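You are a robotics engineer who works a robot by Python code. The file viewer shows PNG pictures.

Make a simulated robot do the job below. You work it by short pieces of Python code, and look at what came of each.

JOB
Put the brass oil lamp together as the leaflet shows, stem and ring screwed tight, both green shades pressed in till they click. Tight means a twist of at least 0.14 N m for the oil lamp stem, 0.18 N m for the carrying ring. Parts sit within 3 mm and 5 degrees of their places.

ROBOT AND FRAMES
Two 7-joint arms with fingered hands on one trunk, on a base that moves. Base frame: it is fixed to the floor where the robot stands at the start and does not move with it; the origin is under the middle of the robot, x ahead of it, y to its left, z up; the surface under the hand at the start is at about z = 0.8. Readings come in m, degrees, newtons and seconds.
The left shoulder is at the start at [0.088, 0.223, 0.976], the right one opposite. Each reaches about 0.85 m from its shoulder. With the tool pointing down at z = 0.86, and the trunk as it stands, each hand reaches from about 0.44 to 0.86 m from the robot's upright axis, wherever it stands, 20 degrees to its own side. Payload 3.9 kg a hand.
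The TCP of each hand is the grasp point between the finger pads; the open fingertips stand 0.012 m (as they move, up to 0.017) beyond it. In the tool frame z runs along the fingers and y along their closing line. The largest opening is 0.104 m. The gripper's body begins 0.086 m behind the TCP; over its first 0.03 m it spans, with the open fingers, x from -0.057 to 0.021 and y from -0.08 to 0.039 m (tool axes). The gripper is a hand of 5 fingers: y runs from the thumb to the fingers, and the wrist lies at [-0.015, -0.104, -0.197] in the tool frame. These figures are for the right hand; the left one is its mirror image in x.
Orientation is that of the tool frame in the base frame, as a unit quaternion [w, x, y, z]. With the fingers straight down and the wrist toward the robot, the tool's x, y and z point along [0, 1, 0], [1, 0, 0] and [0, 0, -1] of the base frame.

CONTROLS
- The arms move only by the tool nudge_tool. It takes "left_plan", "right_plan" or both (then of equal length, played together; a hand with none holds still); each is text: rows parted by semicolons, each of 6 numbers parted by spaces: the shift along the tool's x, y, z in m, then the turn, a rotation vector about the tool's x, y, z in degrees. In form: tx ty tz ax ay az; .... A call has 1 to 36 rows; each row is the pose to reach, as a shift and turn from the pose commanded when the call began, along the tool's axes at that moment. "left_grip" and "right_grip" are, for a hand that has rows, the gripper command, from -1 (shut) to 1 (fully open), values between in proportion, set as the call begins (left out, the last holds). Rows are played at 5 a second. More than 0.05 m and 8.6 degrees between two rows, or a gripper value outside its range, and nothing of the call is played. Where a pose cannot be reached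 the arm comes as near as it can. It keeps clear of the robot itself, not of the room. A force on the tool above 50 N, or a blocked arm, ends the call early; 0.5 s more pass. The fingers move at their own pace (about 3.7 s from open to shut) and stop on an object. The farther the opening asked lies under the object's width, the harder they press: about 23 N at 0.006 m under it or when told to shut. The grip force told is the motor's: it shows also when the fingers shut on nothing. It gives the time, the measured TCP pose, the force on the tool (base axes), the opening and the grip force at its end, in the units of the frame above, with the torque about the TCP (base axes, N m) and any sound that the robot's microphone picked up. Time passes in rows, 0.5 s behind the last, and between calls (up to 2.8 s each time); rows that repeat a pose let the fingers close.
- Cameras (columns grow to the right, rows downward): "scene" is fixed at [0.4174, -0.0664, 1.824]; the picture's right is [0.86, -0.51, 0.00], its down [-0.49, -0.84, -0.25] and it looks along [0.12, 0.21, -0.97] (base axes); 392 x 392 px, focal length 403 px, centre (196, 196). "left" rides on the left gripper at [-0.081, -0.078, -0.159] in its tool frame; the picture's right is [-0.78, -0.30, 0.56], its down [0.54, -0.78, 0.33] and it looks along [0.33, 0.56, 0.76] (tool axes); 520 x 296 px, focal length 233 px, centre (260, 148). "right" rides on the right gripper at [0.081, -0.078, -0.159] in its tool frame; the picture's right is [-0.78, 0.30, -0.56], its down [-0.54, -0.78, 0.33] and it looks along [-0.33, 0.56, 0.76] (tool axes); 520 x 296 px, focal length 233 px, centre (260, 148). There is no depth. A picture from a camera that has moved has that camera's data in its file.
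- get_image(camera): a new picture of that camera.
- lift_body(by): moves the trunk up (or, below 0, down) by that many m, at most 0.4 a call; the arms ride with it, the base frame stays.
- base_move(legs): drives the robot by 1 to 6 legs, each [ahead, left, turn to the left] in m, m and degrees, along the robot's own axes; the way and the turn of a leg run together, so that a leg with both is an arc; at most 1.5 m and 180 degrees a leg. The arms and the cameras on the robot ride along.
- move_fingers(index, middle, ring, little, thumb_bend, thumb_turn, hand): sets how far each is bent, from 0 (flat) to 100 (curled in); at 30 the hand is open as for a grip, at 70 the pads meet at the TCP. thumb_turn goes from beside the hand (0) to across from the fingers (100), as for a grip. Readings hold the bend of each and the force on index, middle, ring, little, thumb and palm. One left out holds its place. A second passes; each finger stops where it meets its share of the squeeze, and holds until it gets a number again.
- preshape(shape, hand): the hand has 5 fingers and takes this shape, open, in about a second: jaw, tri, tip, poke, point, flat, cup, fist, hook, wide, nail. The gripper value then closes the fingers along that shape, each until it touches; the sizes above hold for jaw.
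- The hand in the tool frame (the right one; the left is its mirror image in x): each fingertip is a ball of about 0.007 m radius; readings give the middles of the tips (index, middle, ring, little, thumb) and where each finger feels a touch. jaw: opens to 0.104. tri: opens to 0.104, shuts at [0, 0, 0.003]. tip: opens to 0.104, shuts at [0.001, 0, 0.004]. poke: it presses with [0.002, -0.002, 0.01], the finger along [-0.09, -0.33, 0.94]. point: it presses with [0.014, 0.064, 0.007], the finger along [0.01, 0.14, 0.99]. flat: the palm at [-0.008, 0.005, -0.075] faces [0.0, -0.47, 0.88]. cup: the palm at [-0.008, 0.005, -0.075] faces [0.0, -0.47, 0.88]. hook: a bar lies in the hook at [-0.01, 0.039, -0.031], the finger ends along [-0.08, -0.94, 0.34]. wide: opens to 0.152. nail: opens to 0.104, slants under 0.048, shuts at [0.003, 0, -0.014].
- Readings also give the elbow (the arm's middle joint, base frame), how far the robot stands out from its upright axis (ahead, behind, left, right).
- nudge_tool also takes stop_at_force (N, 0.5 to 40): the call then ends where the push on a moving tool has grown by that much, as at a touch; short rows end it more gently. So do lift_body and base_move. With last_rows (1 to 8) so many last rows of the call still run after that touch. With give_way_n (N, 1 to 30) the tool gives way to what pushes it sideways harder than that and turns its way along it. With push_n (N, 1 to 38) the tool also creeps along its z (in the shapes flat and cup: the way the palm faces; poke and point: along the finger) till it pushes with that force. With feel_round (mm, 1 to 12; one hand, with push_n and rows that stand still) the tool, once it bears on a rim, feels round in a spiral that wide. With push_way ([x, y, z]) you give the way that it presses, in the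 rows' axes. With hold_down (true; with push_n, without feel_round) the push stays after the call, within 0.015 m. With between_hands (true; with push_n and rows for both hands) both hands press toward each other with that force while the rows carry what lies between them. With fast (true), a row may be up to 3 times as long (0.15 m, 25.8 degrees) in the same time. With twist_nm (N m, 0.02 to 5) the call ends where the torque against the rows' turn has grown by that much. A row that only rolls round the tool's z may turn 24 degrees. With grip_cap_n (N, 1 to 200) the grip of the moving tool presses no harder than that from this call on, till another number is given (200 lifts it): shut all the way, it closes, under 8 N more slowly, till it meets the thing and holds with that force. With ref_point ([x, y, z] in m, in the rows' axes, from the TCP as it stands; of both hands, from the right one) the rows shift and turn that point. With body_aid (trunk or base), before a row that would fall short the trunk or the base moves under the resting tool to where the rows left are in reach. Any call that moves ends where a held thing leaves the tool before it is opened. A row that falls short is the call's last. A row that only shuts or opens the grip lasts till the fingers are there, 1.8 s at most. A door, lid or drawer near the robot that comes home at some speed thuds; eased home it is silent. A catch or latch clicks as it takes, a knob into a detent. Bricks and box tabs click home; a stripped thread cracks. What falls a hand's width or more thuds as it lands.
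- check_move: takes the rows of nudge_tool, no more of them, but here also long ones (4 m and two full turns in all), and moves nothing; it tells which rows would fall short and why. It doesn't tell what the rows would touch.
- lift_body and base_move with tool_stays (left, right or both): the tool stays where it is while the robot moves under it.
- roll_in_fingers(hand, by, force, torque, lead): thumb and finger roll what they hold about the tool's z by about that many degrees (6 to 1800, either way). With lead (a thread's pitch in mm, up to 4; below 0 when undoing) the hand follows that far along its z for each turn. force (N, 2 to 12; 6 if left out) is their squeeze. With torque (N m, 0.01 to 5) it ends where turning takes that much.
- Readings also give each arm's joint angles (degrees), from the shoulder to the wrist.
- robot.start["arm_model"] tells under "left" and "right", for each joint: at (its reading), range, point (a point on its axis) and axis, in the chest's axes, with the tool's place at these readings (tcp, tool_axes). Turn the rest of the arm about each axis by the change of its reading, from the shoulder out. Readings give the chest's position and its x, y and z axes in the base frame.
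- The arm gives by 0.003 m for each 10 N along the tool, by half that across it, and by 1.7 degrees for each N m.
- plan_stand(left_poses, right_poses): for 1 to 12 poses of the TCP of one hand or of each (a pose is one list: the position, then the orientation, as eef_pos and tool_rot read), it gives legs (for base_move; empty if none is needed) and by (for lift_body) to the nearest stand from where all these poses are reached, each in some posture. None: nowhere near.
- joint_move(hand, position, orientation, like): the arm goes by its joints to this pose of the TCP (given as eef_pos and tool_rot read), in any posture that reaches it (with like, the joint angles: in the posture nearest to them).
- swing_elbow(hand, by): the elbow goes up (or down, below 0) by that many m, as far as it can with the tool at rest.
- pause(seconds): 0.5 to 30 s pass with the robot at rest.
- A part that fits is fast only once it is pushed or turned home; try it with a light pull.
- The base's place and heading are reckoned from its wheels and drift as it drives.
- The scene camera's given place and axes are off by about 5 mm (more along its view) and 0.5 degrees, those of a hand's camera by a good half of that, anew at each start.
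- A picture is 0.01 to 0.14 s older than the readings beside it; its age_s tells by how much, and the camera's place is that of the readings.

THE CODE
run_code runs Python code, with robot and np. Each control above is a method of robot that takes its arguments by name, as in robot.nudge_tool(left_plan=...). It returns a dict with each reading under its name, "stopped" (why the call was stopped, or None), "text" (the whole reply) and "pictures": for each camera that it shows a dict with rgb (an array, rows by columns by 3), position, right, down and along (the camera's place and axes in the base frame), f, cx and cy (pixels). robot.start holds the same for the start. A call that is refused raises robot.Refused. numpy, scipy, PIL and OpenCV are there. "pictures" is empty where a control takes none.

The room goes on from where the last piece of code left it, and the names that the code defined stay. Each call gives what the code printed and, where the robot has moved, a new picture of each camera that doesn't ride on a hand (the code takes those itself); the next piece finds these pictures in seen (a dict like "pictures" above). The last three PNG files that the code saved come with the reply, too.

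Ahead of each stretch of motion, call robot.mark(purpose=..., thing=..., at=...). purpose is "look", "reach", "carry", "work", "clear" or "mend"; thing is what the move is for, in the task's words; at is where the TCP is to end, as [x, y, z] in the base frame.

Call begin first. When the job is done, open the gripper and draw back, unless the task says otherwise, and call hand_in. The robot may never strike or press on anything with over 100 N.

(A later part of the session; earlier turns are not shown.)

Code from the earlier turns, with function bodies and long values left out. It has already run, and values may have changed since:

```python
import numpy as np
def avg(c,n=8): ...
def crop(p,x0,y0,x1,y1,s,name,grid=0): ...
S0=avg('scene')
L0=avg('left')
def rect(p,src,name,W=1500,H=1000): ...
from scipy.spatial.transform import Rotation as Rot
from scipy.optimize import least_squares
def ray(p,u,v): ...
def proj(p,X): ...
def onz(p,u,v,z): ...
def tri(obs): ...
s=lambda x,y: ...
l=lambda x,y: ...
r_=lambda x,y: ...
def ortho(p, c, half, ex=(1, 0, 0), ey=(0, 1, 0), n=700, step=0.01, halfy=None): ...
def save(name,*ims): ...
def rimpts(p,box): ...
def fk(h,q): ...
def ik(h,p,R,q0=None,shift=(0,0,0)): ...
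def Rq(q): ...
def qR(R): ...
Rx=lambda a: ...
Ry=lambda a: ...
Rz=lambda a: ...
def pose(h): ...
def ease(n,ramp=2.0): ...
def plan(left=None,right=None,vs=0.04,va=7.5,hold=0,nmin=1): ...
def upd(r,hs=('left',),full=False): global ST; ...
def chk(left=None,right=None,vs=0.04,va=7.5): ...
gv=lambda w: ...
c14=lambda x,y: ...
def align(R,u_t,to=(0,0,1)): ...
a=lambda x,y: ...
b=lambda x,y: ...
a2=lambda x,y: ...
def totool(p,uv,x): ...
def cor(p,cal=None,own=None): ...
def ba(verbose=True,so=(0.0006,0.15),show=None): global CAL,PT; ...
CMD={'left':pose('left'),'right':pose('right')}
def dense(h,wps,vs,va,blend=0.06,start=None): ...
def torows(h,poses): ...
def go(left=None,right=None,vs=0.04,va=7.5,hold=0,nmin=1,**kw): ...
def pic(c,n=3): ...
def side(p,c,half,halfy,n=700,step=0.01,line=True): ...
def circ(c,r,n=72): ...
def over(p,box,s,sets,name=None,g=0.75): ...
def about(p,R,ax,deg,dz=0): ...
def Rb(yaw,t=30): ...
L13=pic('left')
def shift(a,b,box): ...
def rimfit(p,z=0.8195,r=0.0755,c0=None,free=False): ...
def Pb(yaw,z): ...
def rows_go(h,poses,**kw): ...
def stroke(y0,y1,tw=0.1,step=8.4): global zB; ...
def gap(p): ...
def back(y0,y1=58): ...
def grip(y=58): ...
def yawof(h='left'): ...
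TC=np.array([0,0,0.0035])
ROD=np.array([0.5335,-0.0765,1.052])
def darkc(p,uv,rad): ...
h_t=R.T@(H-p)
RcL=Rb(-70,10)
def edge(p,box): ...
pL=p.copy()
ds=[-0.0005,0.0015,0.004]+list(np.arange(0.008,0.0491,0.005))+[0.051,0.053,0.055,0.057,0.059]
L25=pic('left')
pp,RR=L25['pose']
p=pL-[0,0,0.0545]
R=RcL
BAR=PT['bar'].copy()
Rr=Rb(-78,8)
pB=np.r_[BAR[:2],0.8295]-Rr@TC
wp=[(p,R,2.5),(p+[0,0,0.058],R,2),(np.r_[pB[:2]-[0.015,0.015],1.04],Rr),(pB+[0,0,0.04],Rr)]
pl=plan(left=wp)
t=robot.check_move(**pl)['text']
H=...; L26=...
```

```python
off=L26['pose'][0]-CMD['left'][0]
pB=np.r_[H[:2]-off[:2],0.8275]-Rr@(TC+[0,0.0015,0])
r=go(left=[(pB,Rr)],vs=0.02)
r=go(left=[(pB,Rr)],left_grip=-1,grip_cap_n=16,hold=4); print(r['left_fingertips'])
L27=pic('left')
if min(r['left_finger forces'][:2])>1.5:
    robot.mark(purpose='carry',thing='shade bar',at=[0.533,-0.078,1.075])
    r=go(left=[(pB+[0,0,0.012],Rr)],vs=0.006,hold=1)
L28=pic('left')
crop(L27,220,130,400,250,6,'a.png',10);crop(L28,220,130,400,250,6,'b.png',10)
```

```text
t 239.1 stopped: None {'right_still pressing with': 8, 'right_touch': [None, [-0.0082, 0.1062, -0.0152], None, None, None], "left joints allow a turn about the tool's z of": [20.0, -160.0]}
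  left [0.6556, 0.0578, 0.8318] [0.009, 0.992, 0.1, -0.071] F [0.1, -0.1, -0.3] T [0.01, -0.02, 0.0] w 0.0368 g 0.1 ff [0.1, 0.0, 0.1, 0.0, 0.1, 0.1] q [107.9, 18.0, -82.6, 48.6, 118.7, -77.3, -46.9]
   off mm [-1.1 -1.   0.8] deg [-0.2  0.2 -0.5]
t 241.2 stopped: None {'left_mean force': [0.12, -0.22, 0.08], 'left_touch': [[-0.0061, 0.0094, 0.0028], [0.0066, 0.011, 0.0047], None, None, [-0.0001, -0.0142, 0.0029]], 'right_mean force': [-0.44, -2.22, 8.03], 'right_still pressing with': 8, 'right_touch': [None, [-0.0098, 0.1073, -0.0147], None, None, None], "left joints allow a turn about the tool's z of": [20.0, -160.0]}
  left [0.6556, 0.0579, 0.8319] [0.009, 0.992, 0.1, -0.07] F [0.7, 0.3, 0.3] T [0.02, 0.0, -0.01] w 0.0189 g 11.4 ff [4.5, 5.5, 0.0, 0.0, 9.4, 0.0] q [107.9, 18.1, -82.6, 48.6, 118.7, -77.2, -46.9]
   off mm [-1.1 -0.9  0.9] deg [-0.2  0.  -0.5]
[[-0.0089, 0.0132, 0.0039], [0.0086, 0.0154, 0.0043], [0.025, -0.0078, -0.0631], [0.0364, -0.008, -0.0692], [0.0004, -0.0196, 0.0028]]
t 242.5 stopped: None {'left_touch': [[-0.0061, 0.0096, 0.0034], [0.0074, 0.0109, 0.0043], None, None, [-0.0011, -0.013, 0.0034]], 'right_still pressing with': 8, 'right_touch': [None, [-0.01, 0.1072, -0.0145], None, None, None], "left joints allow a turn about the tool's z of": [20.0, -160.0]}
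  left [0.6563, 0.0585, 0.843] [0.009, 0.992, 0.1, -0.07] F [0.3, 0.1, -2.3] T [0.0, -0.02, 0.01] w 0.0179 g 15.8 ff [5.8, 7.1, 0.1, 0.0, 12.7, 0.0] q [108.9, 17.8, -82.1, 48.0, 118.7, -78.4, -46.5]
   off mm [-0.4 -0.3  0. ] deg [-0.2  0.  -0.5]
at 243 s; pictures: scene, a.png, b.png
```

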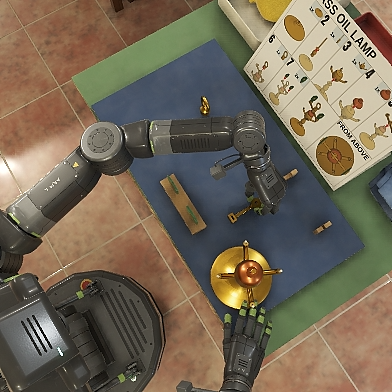

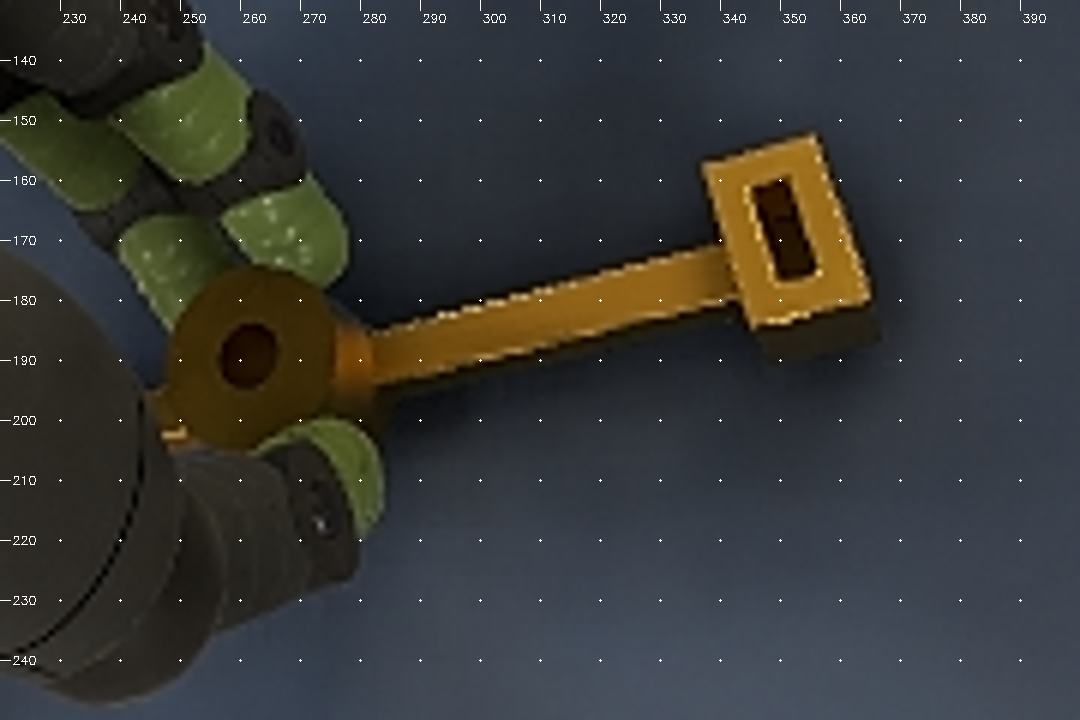

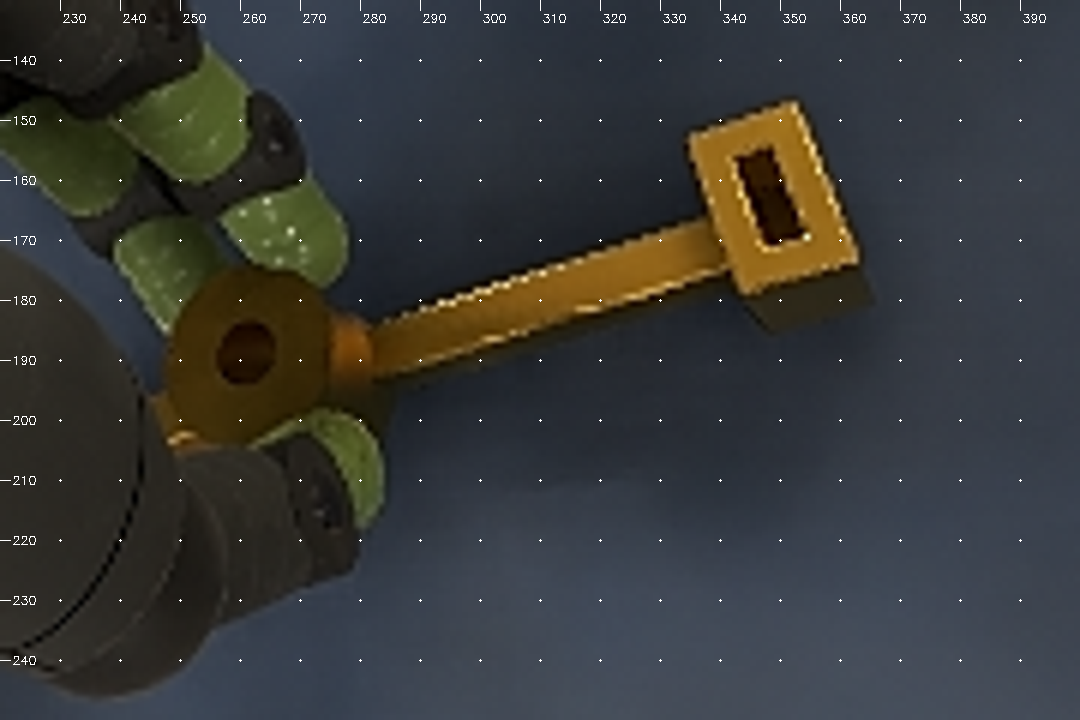

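```python
cp=lambda x,y:np.array((220+x/6,130+y/6))
o27=[darkc(L27,(261.3,189.3),8)]+[cp(*v) for v in ((702,162),(817,132),(872,298),(750,329),(880,341),(768,364))]
o28=[darkc(L28,(261,189),8)]+[cp(*v) for v in ((686,133),(797,99),(860,262),(742,296),(873,302),(767,333))]
W=np.array([onz(cor(L27),*uv,z) for uv,z in zip(o27,[0.8355]+[0.8308]*4+[0.8135]*2)]); print(W)
W[5,:2]=W[3,:2];W[6,:2]=W[4,:2]
p,R=L27['pose']; Wt=(W-p)@R; u0=R.T@[0,0,1.]
def inhand(pic0,o0,pic1,o1,Wt):
    def pr(pc,X): P_,R_=pc['pose']; return proj(cor(pc),P_+X@R_.T)
    bias=np.array(o0)-pr(pic0,Wt)
    def f(x):
        X=Wt[0]+x[:3]+(Wt-Wt[0])@Rot.from_rotvec(x[3:]).as_matrix().T
        return np.concatenate([((pr(pic1,X)+bias-np.array(o1))/0.3).ravel(),x[:3]/0.0007,x[3:]/0.05])
    return least_squares(f,np.zeros(6),x_scale=0.01)
res=inhand(L27,o27,L28,o28,Wt); x=res.x; print(x[:3]*1000,np.degrees(R@x[3:]),np.abs(res.fun).max())
Q=Rot.from_rotvec(x[3:]).as_matrix(); h_t=Wt[0]+x[:3]; u_t=Q@u0; s_t=h_t+Q@(Wt[1:5].mean(0)-Wt[0]); b_t=h_t-0.0225*u_t
RrL=align(Rb(-57,8),u_t); e=RrL@(h_t-s_t); hd=np.degrees(np.arctan2(e[1],e[0])); RrL=Rz(19.4-hd+0.3)@RrL; print(hd,h_t,u_t)
pI=np.array([0.5338,-0.0788,1.056])-RrL@b_t
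robot.mark(purpose='carry',thing='shade bar',at=pI.tolist())
r=go(left=[(np.r_[pB[:2],1.0],Rr),(pI+[0.06,0.06,0.018],RrL),(pI+[0,0,0.008],RrL),(pI,RrL,1)],vs=0.035,hold=2)
L29=pic('left'); S29=pic('scene',8)
p,R=L29['pose']; H=p+R@h_t; B=p+R@b_t
print('left',H,B,rimfit(L29,c0=ROD[:2]),darkc(L29,(260.4,189),8),o28[0])
save('a.png',ortho(S29,np.r_[0.532,-0.078,H[2]-0.005],0.1,n=900))
over(L29,(230,140,380,280),8,[circ(np.r_[B[:2],1.0145],0.011),circ(np.r_[B[:2],0.982],0.025),circ(B,0.013),[p+R@s_t]],'b.png')
```

```text
[[0.6571 0.0576 0.8355]
 [0.5931 0.0476 0.8308]
 [0.579  0.0482 0.8308]
 [0.5797 0.0703 0.8308]
 [0.5938 0.0702 0.8308]
 [0.5801 0.0704 0.8135]
 [0.5939 0.0698 0.8135]]
[0.2783 0.4433 0.0791] [-0.7046  1.9434  2.6102] 1.4899433621129297
22.768084113512966 [-0.      0.0007 -0.004 ] [-0.1055 -0.0025 -0.9944]
t 245.9 stopped: None {'left_mean force': [0.09, 0.05, -1.25], 'left_touch': [[-0.0061, 0.0099, 0.0032], [0.0068, 0.0113, 0.0039], None, None, [-0.0001, -0.0125, 0.0025]], 'right_mean force': [1.13, -1.88, 7.61], 'right_still pressing with': 8, 'right_touch': [None, [-0.0088, 0.1074, -0.0166], None, None, None], "left joints allow a turn about the tool's z of": [50.0, -100.0]}
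  left [0.5315, -0.0777, 1.0766] [0.014, 0.966, 0.254, -0.054] F [-0.4, -0.3, -2.1] T [0.0, -0.02, 0.02] w 0.0171 g 16.3 ff [7.5, 10.1, 0.0, 0.0, 15.0, 0.0] q [137.0, 11.3, -82.6, 66.4, 118.4, -75.9, 4.3]
   off mm [-1.6  0.7  2. ] deg [-0.3  0.2 -0.5]
left [ 0.5324 -0.0788  1.0804] [ 0.5324 -0.0789  1.0579] (array([ 0.5325, -0.0776,  0.0767]), 58, np.float64(0.0004974410122194611)) [261.3603 188.5701] [261.0147 189.0043]
at 246 s; pictures: scene, a.png, b.png
```

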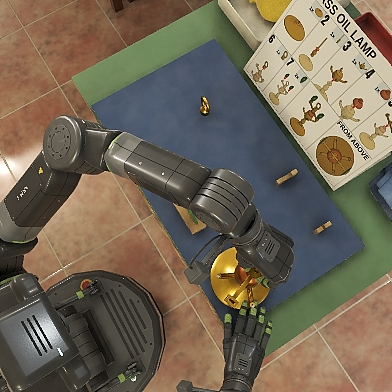

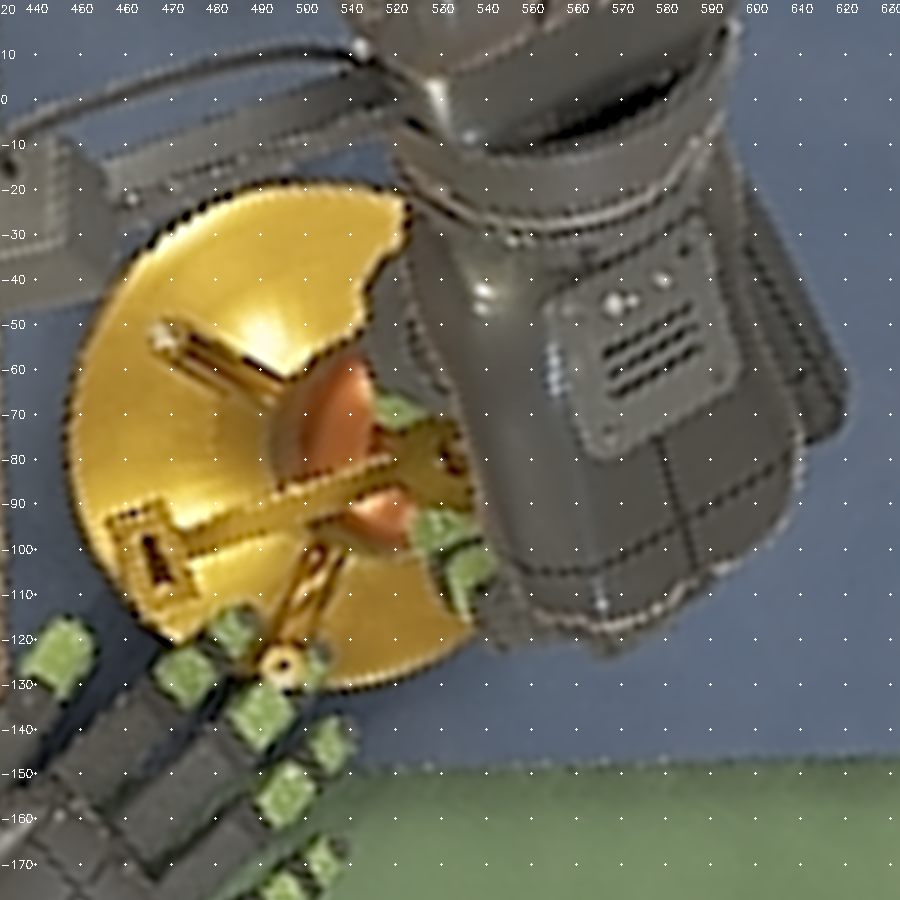

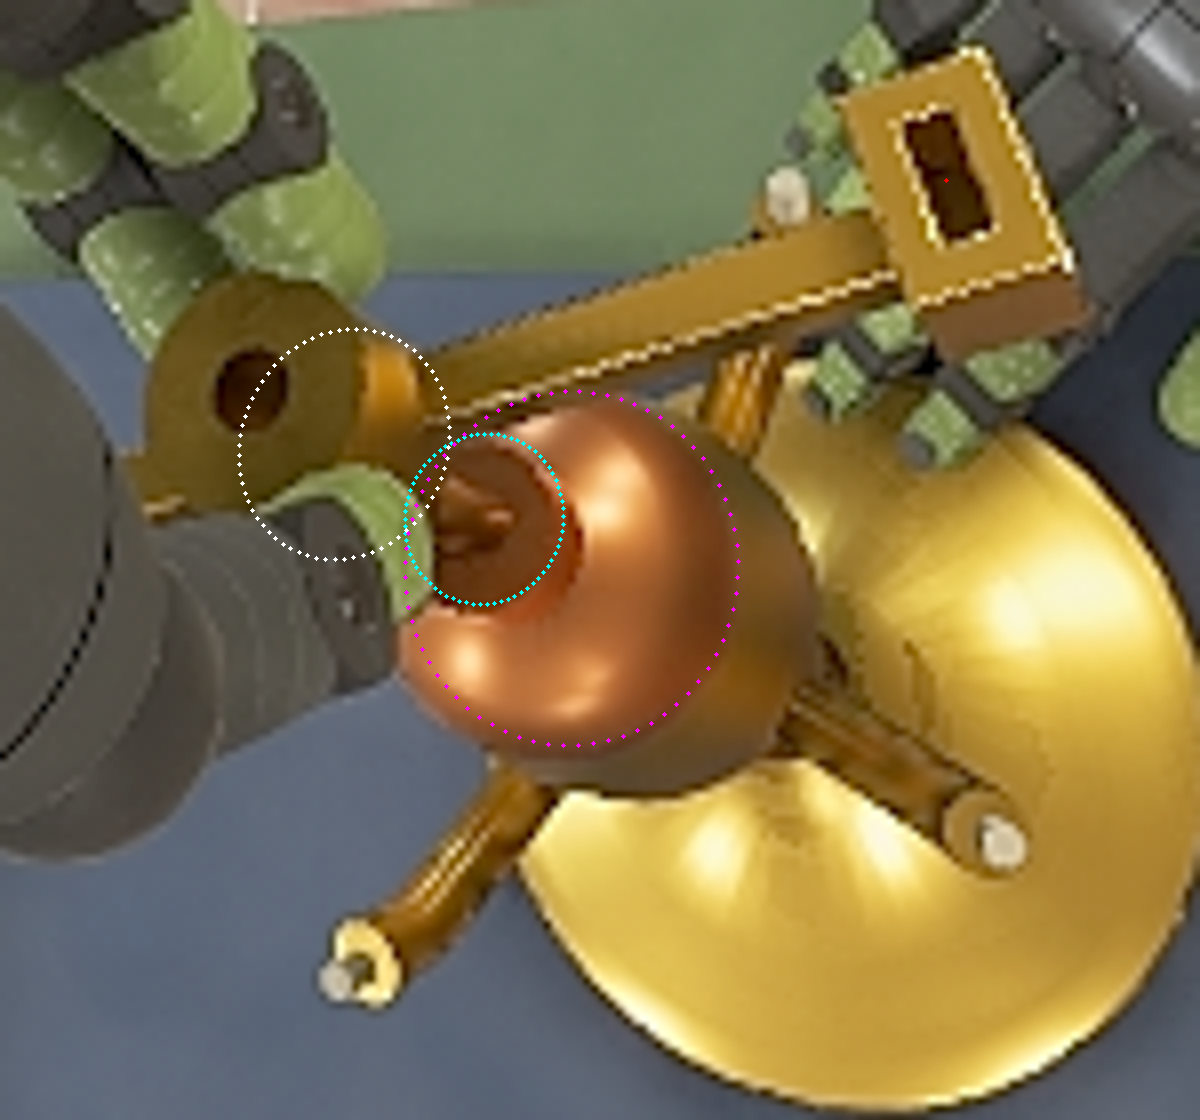

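```python
p,R=CMD['left']; p=p+[0.0004,0.0015,0]; R=Rz(0.4)@R; pL=p.copy(); RrL=R
robot.mark(purpose='carry',thing='shade bar',at=(p-[0,0,0.043]).tolist())
ds=[0.002,0.004,0.006,0.008,0.011,0.015,0.018,0.021,0.025,0.030,0.035,0.039,0.041,0.043,0.045,0.047,0.049]
r=rows_go('left',[(p-[0,0,d],R) for d in ds],stop_at_force=5)
L30=pic('left'); pp,RR=L30['pose']; print(pp+RR@h_t,len(ds))
over(L30,(220,130,390,290),7,[[pp+RR@s_t,pp+RR@h_t]],'b.png')
```

```text
t 248.5 stopped: stopped in row 11 (left hand): the force on the tool changed by as much as was asked; the commanded pose now lies on the row's line, as far along as the tool got {'left_touch': [[-0.0057, 0.0101, 0.0029], [0.0067, 0.0107, 0.0038], None, None, [0.0003, -0.0129, 0.0026]], 'right_still pressing with': 8, 'right_touch': [None, [-0.0098, 0.1065, -0.0141], None, None, None], "left joints allow a turn about the tool's z of": [60.0, -100.0], 'stopped in row 11 (left hand)': "the force on the tool changed by as much as was asked; the commanded pose now lies on the row's line, as far along as the tool got"}
  left [0.5318, -0.0753, 1.0559] [0.014, 0.964, 0.259, -0.055] F [0.8, -0.3, -0.4] T [0.0, -0.03, 0.0] w 0.0179 g 15.6 ff [7.3, 10.6, 0.0, 0.0, 14.3, 0.0] q [134.9, 13.0, -82.8, 70.5, 116.4, -73.8, 6.1]
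   off mm [-1.7  1.6 30.3] yaw -59.9
[ 0.5339 -0.0767  1.0591] 17
at 249 s; pictures: scene, b.png
```

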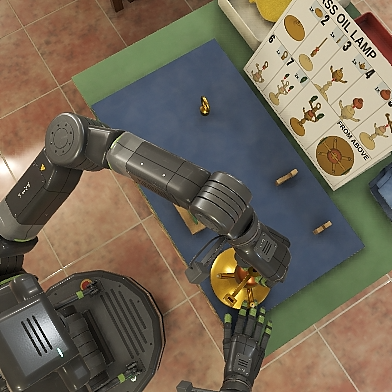

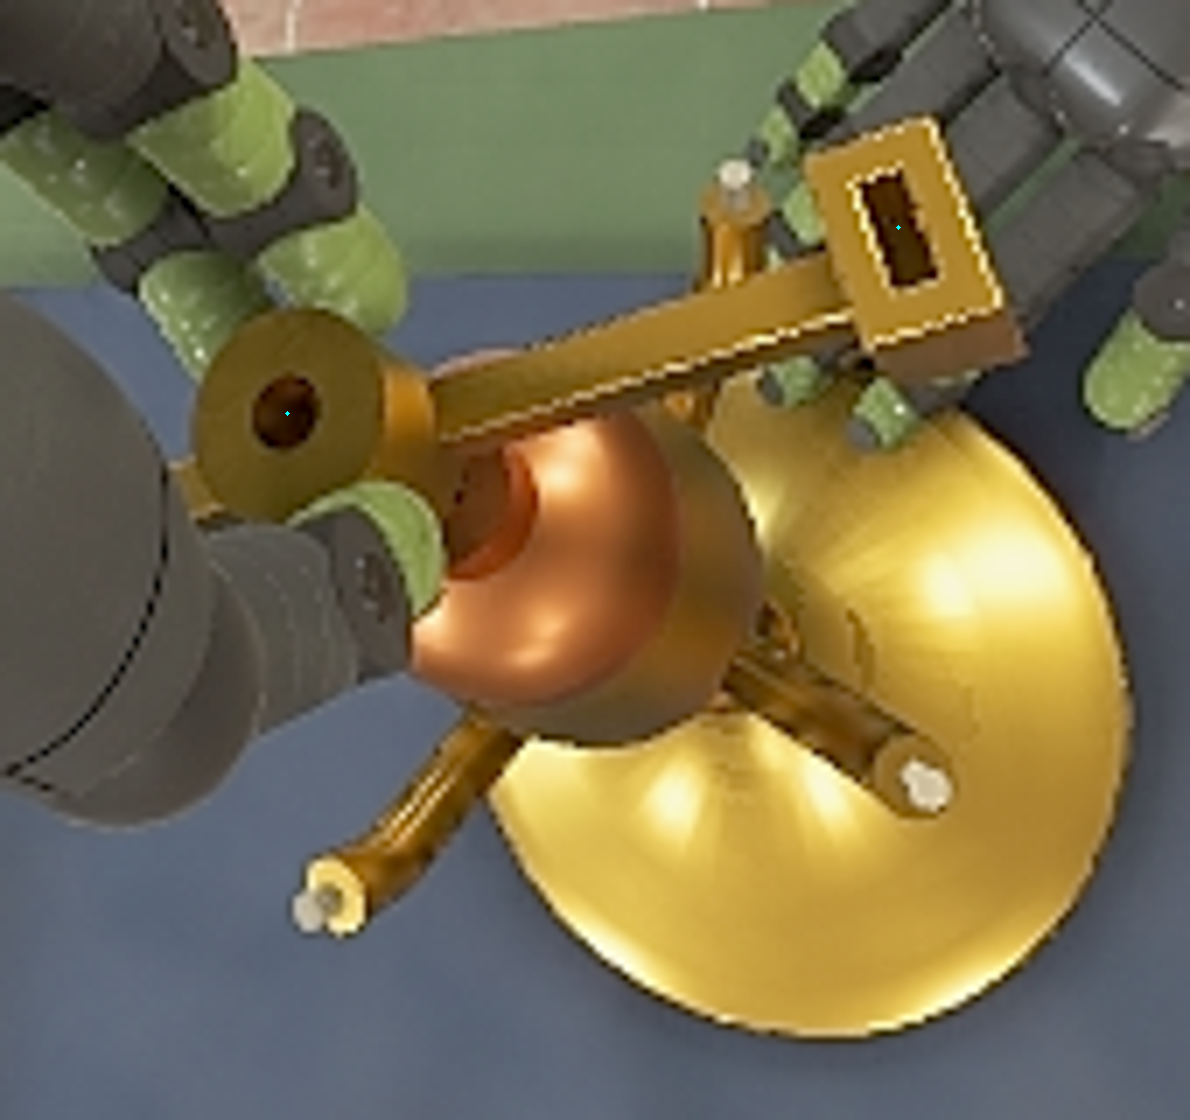

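```python
p=pL-[0,0,0.0205]; R=RrL; CMD['left']=(p,R)
p=p+[0.0007,-0.0006,0]; pL=p.copy()
ds=[-0.0005,0.0015,0.004,0.008,0.013,0.018,0.020,0.022,0.024,0.026,0.028]
r=rows_go('left',[(p-[0,0,d],R) for d in ds],stop_at_force=5)
L30=pic('left'); S30=pic('scene',8); pp,RR=L30['pose']; print(pp+RR@h_t,len(ds))
over(L30,(220,120,390,290),7,[[pp+RR@s_t,pp+RR@h_t]],'b.png')
save('a.png',ortho(S30,np.r_[0.532,-0.078,(pp+RR@h_t)[2]-0.005],0.1,n=900))
```

```text
t 251.3 stopped: stopped in row 11 (left hand): the force on the tool changed by as much as was asked; the commanded pose now lies on the row's line, as far along as the tool got {'left_touch': [[-0.0058, 0.0099, 0.0033], [0.0072, 0.0111, 0.0038], None, None, [-0.0008, -0.013, 0.0015]], 'right_still pressing with': 8, 'right_touch': [None, [-0.0093, 0.1071, -0.016], None, None, None], "left joints allow a turn about the tool's z of": [70.0, -110.0], 'stopped in row 11 (left hand)': "the force on the tool changed by as much as was asked; the commanded pose now lies on the row's line, as far along as the tool got"}
  left [0.5328, -0.0763, 1.0328] [0.015, 0.964, 0.259, -0.054] F [-1.0, -0.8, 0.7] T [0.0, -0.02, -0.03] w 0.0179 g 15.6 ff [7.8, 9.7, 0.0, 0.0, 15.0, 0.0] q [132.7, 14.1, -83.2, 74.0, 114.4, -71.5, 7.4]
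   off mm [-1.4  1.2  6.7] yaw -59.9
[ 0.5335 -0.0774  1.0378] 11
at 251 s; pictures: scene, b.png, a.png
```

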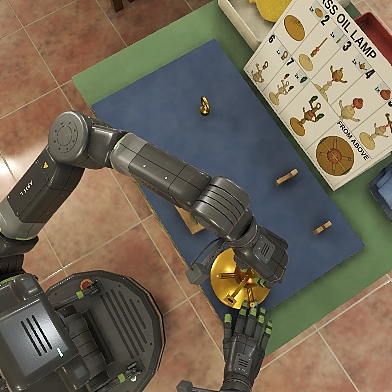

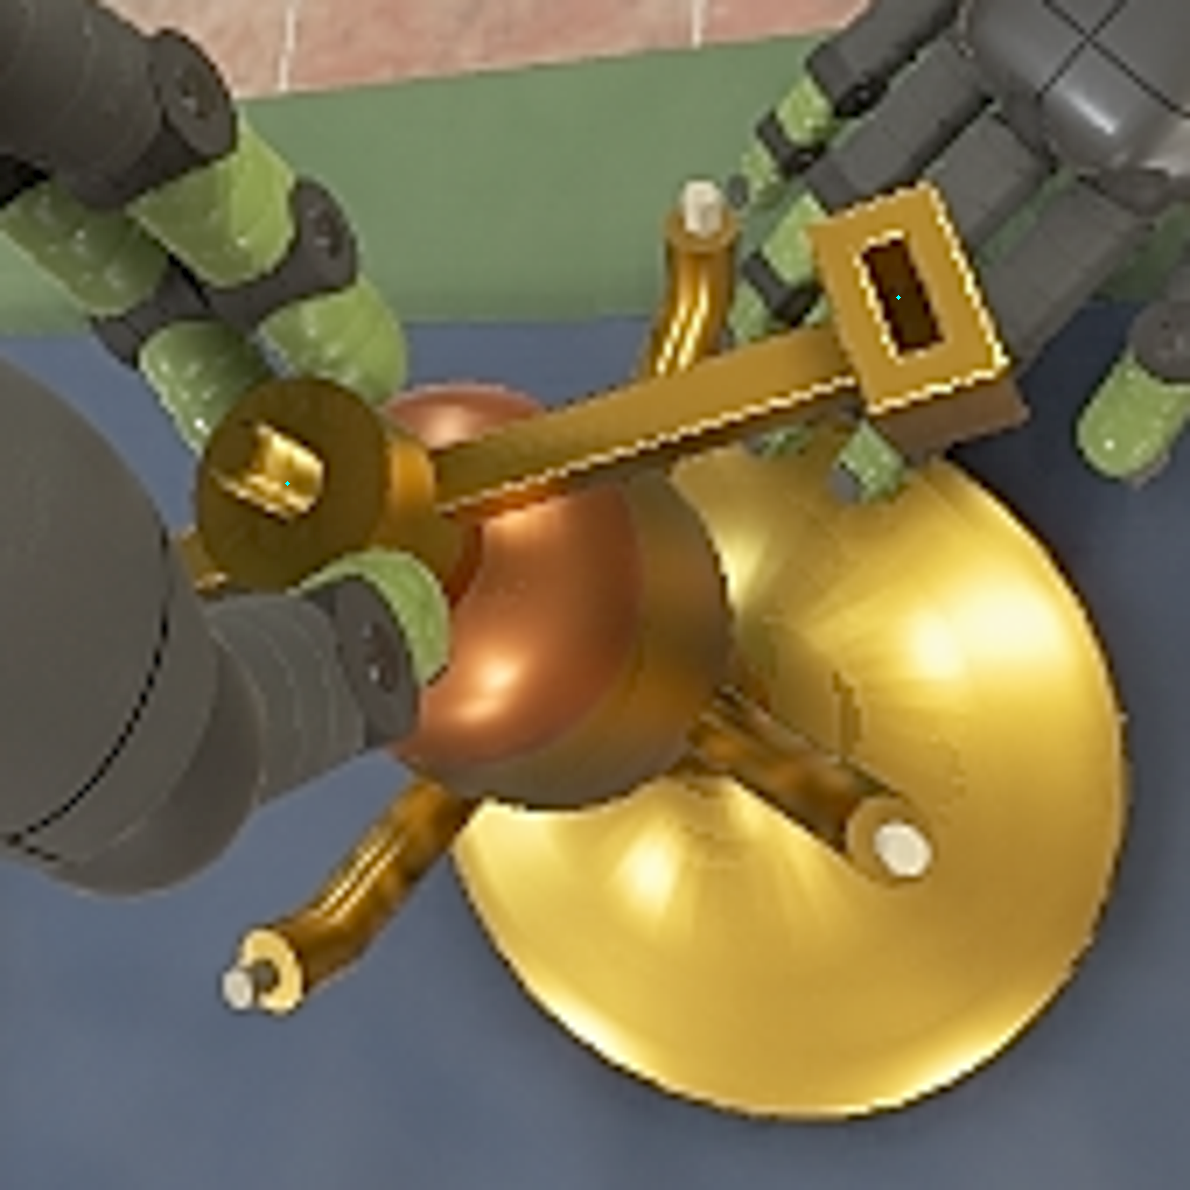

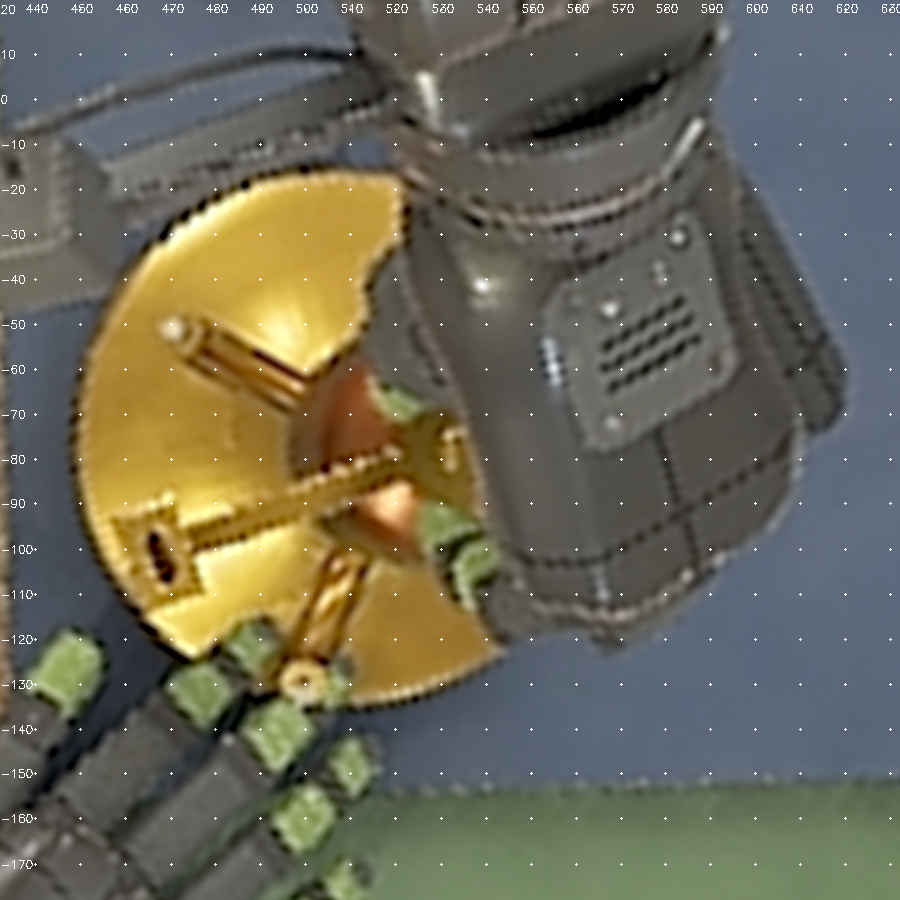

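```python
# nut centre and ring top
b13=lambda x,y:(100+x/7,y/7)
Nc,e=tri([(cor(S0),s(385,212)),(cor(L0),l(212,1202)),(cor(L13),b13(396,240))]); print(Nc,e)
S31=pic('scene',8)
def torus(c,hd,Rr_=0.018):
    a=np.linspace(0,2*np.pi,40); e=np.array([np.cos(np.radians(hd)),np.sin(np.radians(hd)),0]); return np.array(c)+Rr_*(np.cos(a)[:,None]*e+np.sin(a)[:,None]*[0,0,1])
save('a.png',ortho(S31,np.r_[Nc[:2],0.855],0.04,n=600),ortho(L0,np.r_[Nc[:2],0.855],0.04,n=600),side(L13,np.r_[Nc[:2],0.845],0.04,0.04,n=600))
p=pL-[0,0,0.0225]; CMD['left']=(p,RrL)
A3=np.array([0.533,-0.078,1.052])
seq=[(A3,Rb(y,0)) for y in (-20,20,40,50,60,70,30,-20,-60,-90,-100,-110,-120,-130,-140)]
print(robot.check_move(left_plan=torows('left',seq))['text'])
```

```text
[0.6802 0.3442 0.8243] [array([-0.1,  0.2]), array([-0.5, -0.6]), array([-0.4,  0.6])]
ex [ 0.926  -0.3775  0.    ] mm/px 0.13333333333333333
left hand would fall short: row 5, 6, 7, 15 (row 5: the arm would meet the robot's body; short by 0.0 m and 8.0 degrees; no clear posture reaches the last pose from here; it does with the base 0.1 m ahead and 0.0 to the left; it does with the tool turned by [-3.0, -30.0, 0.0] degrees about the base axes; with body_aid the robot looks for a place from which the rows are in reach)
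left fingertips at the last pose, as now bent (base frame): [[0.516, -0.079, 1.049], [0.525, -0.093, 1.049], [0.551, -0.094, 1.118], [0.56, -0.102, 1.124], [0.545, -0.065, 1.051]]
at 251 s; pictures: scene, a.png
```

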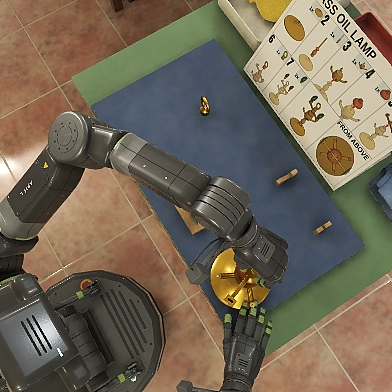

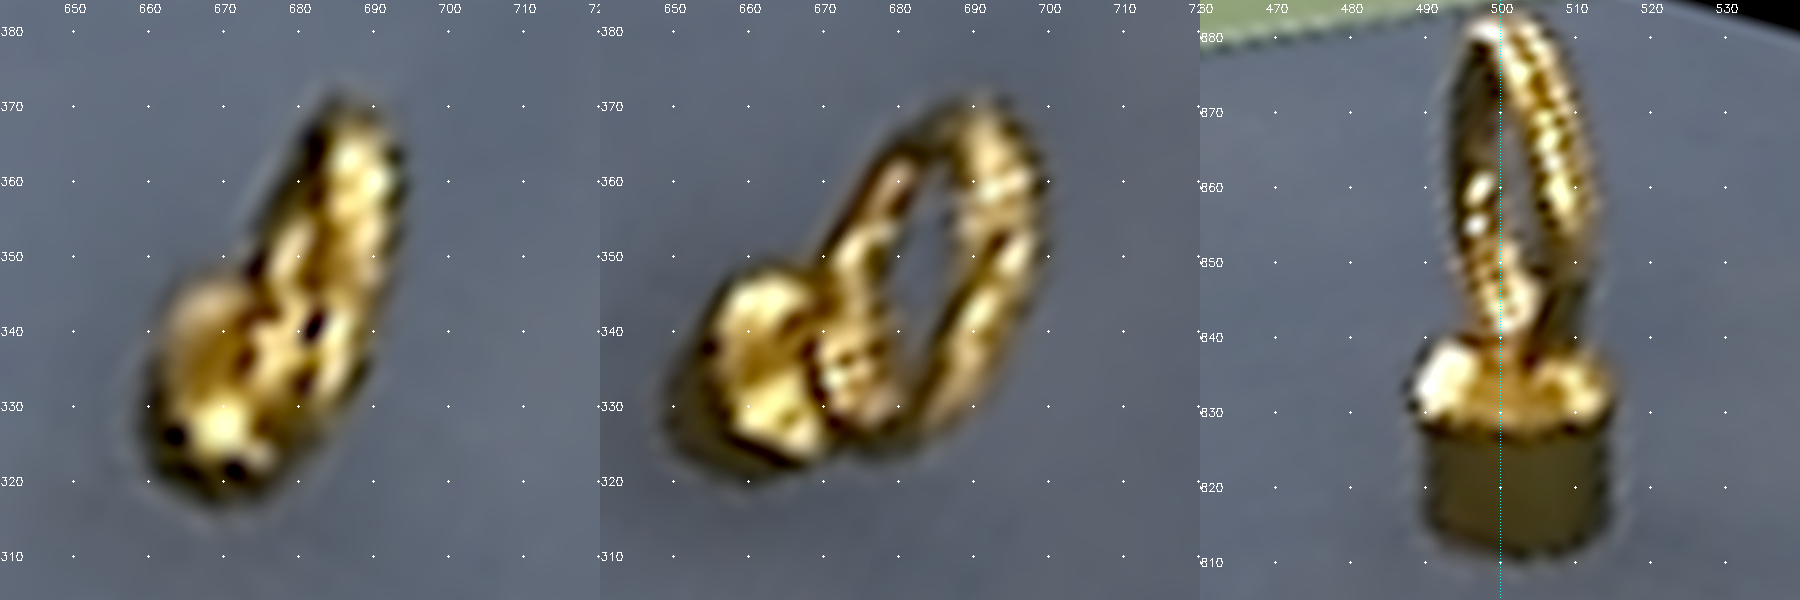

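```python
p,R=CMD['left']; Rg=Rb(-14,0); TG=np.array([0.002,0.001,0.0035])
pN=np.array([0.6802,0.3442,0.8245])-Rg@TG
wp=[(p,R,2.5),(p+[0,0,0.04],R,2),(np.r_[p[:2]+[0.05,0.12],1.07],Rb(-45,3)),(pN+[0,0,0.085],Rg)]
pl=plan(left=wp); t=robot.check_move(**pl)['text']; print(t)
if 'every row is in reach' in t:
    robot.mark(purpose='reach',thing='carrying ring',at=pN.tolist())
    r=go(left=wp,left_grip=gv(0.06))
    r=upd(robot.preshape(shape='jaw',hand='left')); print(r['left_fingertips'])
    L32=pic('left'); S32=pic('scene',8)
    over(L32,(240,150,360,260),9,[circ([0.6802,0.3442,0.813],0.0125),circ([0.6802,0.3442,0.830],0.0125),torus([0.6802,0.3442,0.857],76)],'a.png')
    fs=rimfit(S32,c0=ROD[:2]); print(fs,L32['pose'][0]-CMD['left'][0])
    save('b.png',ortho(S32,np.r_[fs[0][:2],0.983],0.09,n=800),ortho(S32,np.r_[fs[0][:2],1.032],0.09,n=800))
    crop(L32,260,0,520,296,4,'c.png',20)
```

```text
every row is in reach
left fingertips at the last pose, as now bent (base frame): [[0.689, 0.33, 0.908], [0.695, 0.346, 0.908], [0.681, 0.367, 0.977], [0.682, 0.38, 0.983], [0.661, 0.345, 0.91]]
t 257.7 stopped: None {'right_still pressing with': 8, 'right_touch': [None, [-0.0097, 0.1072, -0.0151], None, None, None], "left joints allow a turn about the tool's z of": [50.0, -120.0]}
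  left [0.6779, 0.3425, 0.9117] [0.001, 0.789, 0.615, -0.001] F [-0.3, 0.1, -0.5] T [-0.01, -0.02, 0.02] w 0.0593 g 0.0 ff [0.1, 0.0, 0.1, 0.1, 0.0, 0.1] q [125.4, 51.6, -96.5, 71.9, 94.5, -65.2, 7.0]
   off mm [-0.8 -0.  -1.3] deg [-0.2  0.  -0.1]
t 258.6 stopped: None {'right_still pressing with': 8, 'right_touch': [None, [-0.0094, 0.1077, -0.0161], None, None, None]}
  left [0.678, 0.3423, 0.9115] [0.001, 0.789, 0.615, -0.001] F [-0.1, 0.0, 0.0] T [0.02, -0.01, -0.04] w 0.1029 g 0.1 ff [0.1, 0.1, 0.1, 0.0, 0.1, 0.0] q [125.4, 51.5, -96.5, 71.8, 94.5, -65.2, 7.0]
[[-0.0057, 0.0552, 0.0042], [0.0115, 0.0581, 0.0038], [0.0282, 0.0507, 0.0021], [0.0436, 0.0485, -0.0157], [-0.0006, -0.0582, 0.0018]]
(array([ 0.5318, -0.0778,  0.0761]), 88, np.float64(0.0007062005297244682)) [ 0.0004 -0.0006 -0.0002]
at 259 s; pictures: scene, a.png, b.png, c.png
```

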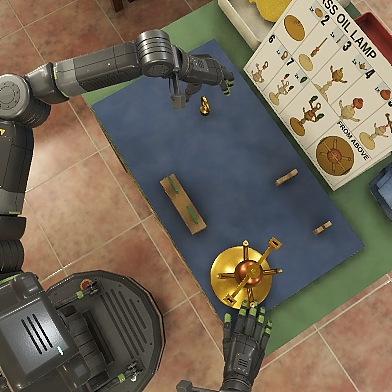

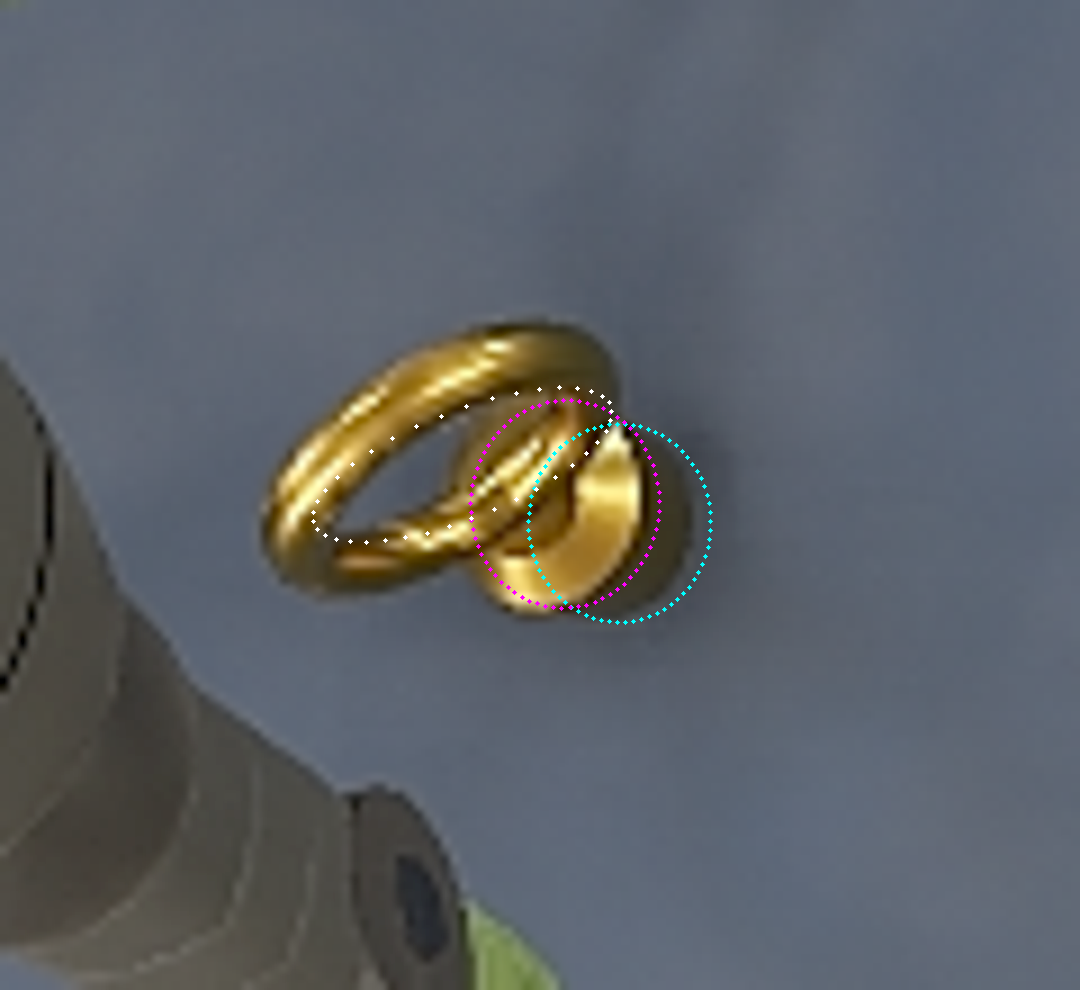

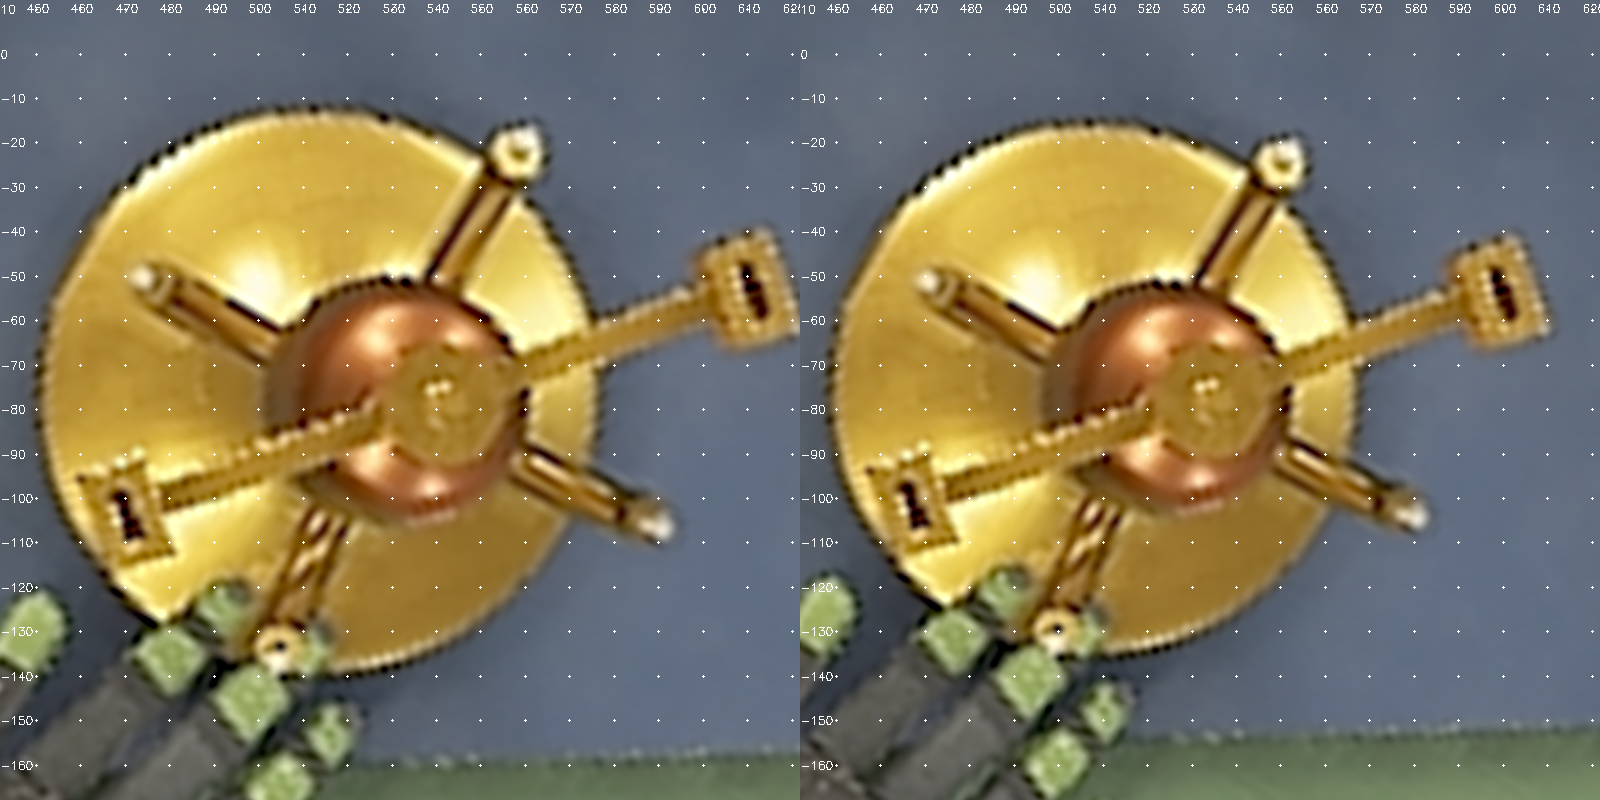

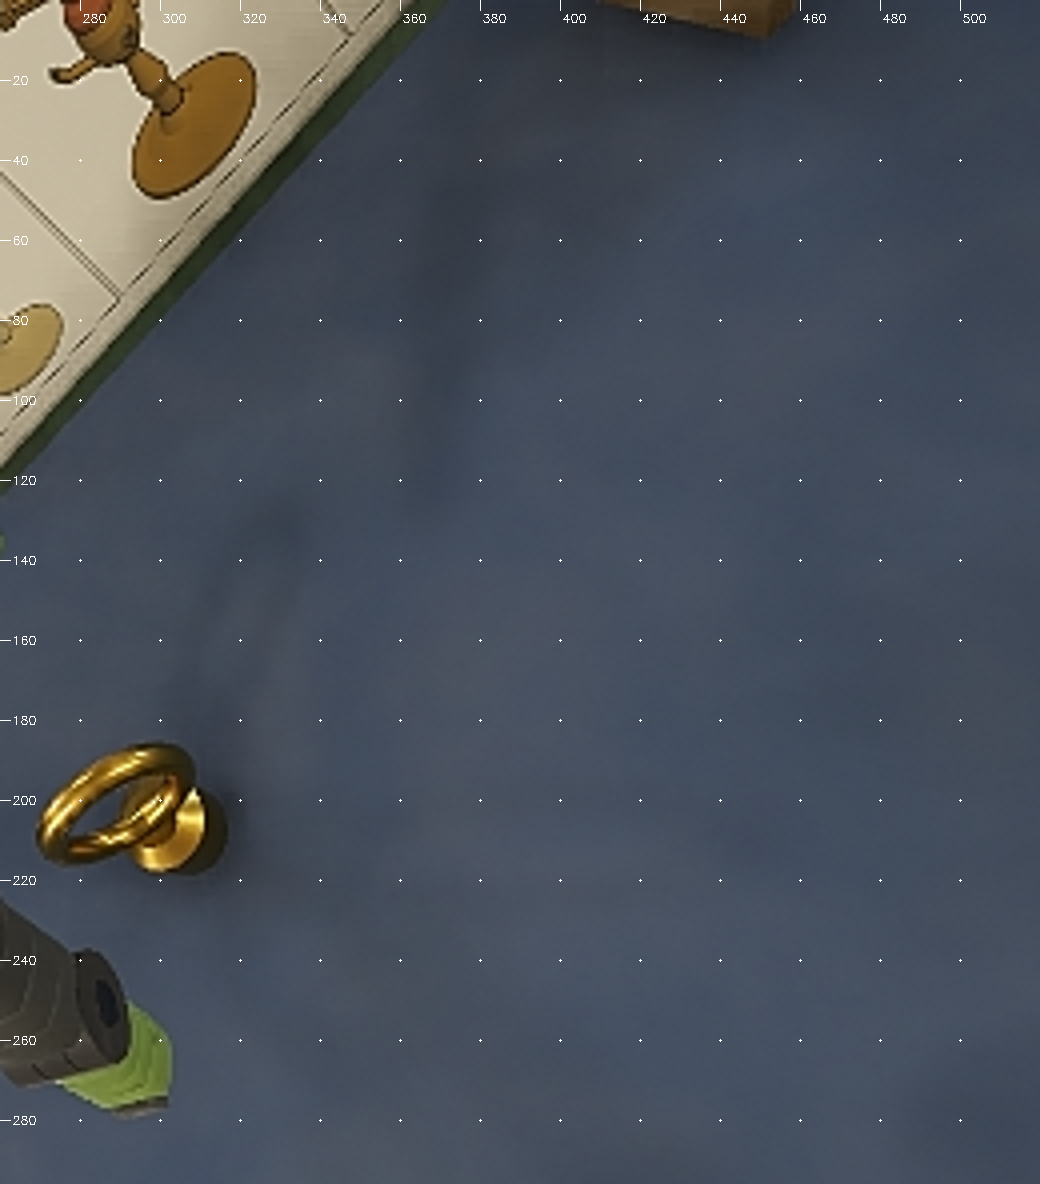

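```python
c9=lambda x,y:np.array((240+x/9,150+y/9))
N0=onz(cor(L32),*c9(600,522),0.8135); N1=onz(cor(L32),*c9(545,508),0.8305); print(N0,N1); N=(N0+N1)/2
tp=np.array([c9(*v) for v in ((290,535),(330,460),(400,392),(470,357),(540,345),(593,378),(588,425),(530,487),(450,540),(370,570),(315,565))])
def torus(c,hd,Rr_=0.018,n=40):
    a=np.linspace(0,2*np.pi,n); e=np.array([np.cos(np.radians(hd)),np.sin(np.radians(hd)),0]); return np.array(c)+Rr_*(np.cos(a)[:,None]*e+np.sin(a)[:,None]*[0,0,1])
def f(x):
    uv=proj(cor(L32),torus(np.r_[N[:2],x[0]],x[1],x[2],2000)); return np.linalg.norm(tp[:,None]-uv[None],axis=2).min(1)
res=least_squares(f,[0.858,68,0.019],x_scale=[0.001,1,0.001],diff_step=1e-4); print(res.x,res.fun); RH=res.x[1]
Rg=Rb(RH-90+6,0); off=L32['pose'][0]-CMD['left'][0]
pN=np.r_[N[:2]-off[:2],0.8245]-Rg@TG
r=go(left=[(pN+[0,0,0.06],Rg,2),(pN,Rg,6)],left_grip=gv(0.036),grip_cap_n=200,hold=1); print(r['left_fingertips'])
L33=pic('left'); crop(L33,200,130,340,260,7,'a.png',10)
```

```text
[0.6815 0.346  0.8135] [0.681  0.3463 0.8305]
[ 0.8589 86.7061  0.0203] [1.0284 0.1322 1.0452 1.0788 0.6782 0.249  0.8412 0.254  0.1087 0.4758 1.6195]
t 261.1 stopped: None {'right_still pressing with': 8, 'right_touch': [None, [-0.0084, 0.107, -0.015], None, None, None], "left joints allow a turn about the tool's z of": [80.0, -110.0]}
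  left [0.6805, 0.343, 0.8278] [0.001, 0.693, 0.721, -0.002] F [-0.3, 0.1, 0.2] T [0.01, 0.03, -0.01] w 0.0366 g 0.1 ff [0.1, 0.0, 0.0, 0.0, 0.1, 0.0] q [120.0, 53.1, -102.9, 80.8, 78.6, -58.1, 35.0]
   off mm [ 0.5 -1.7 -0.2] deg [-0.2  0.1 -0.4]
[[-0.0061, 0.0252, 0.0038], [0.0111, 0.0249, 0.0028], [0.0268, 0.0266, 0.0001], [0.043, 0.0277, -0.0121], [-0.0001, -0.0259, 0.0034]]
at 261 s; pictures: scene, a.png
```

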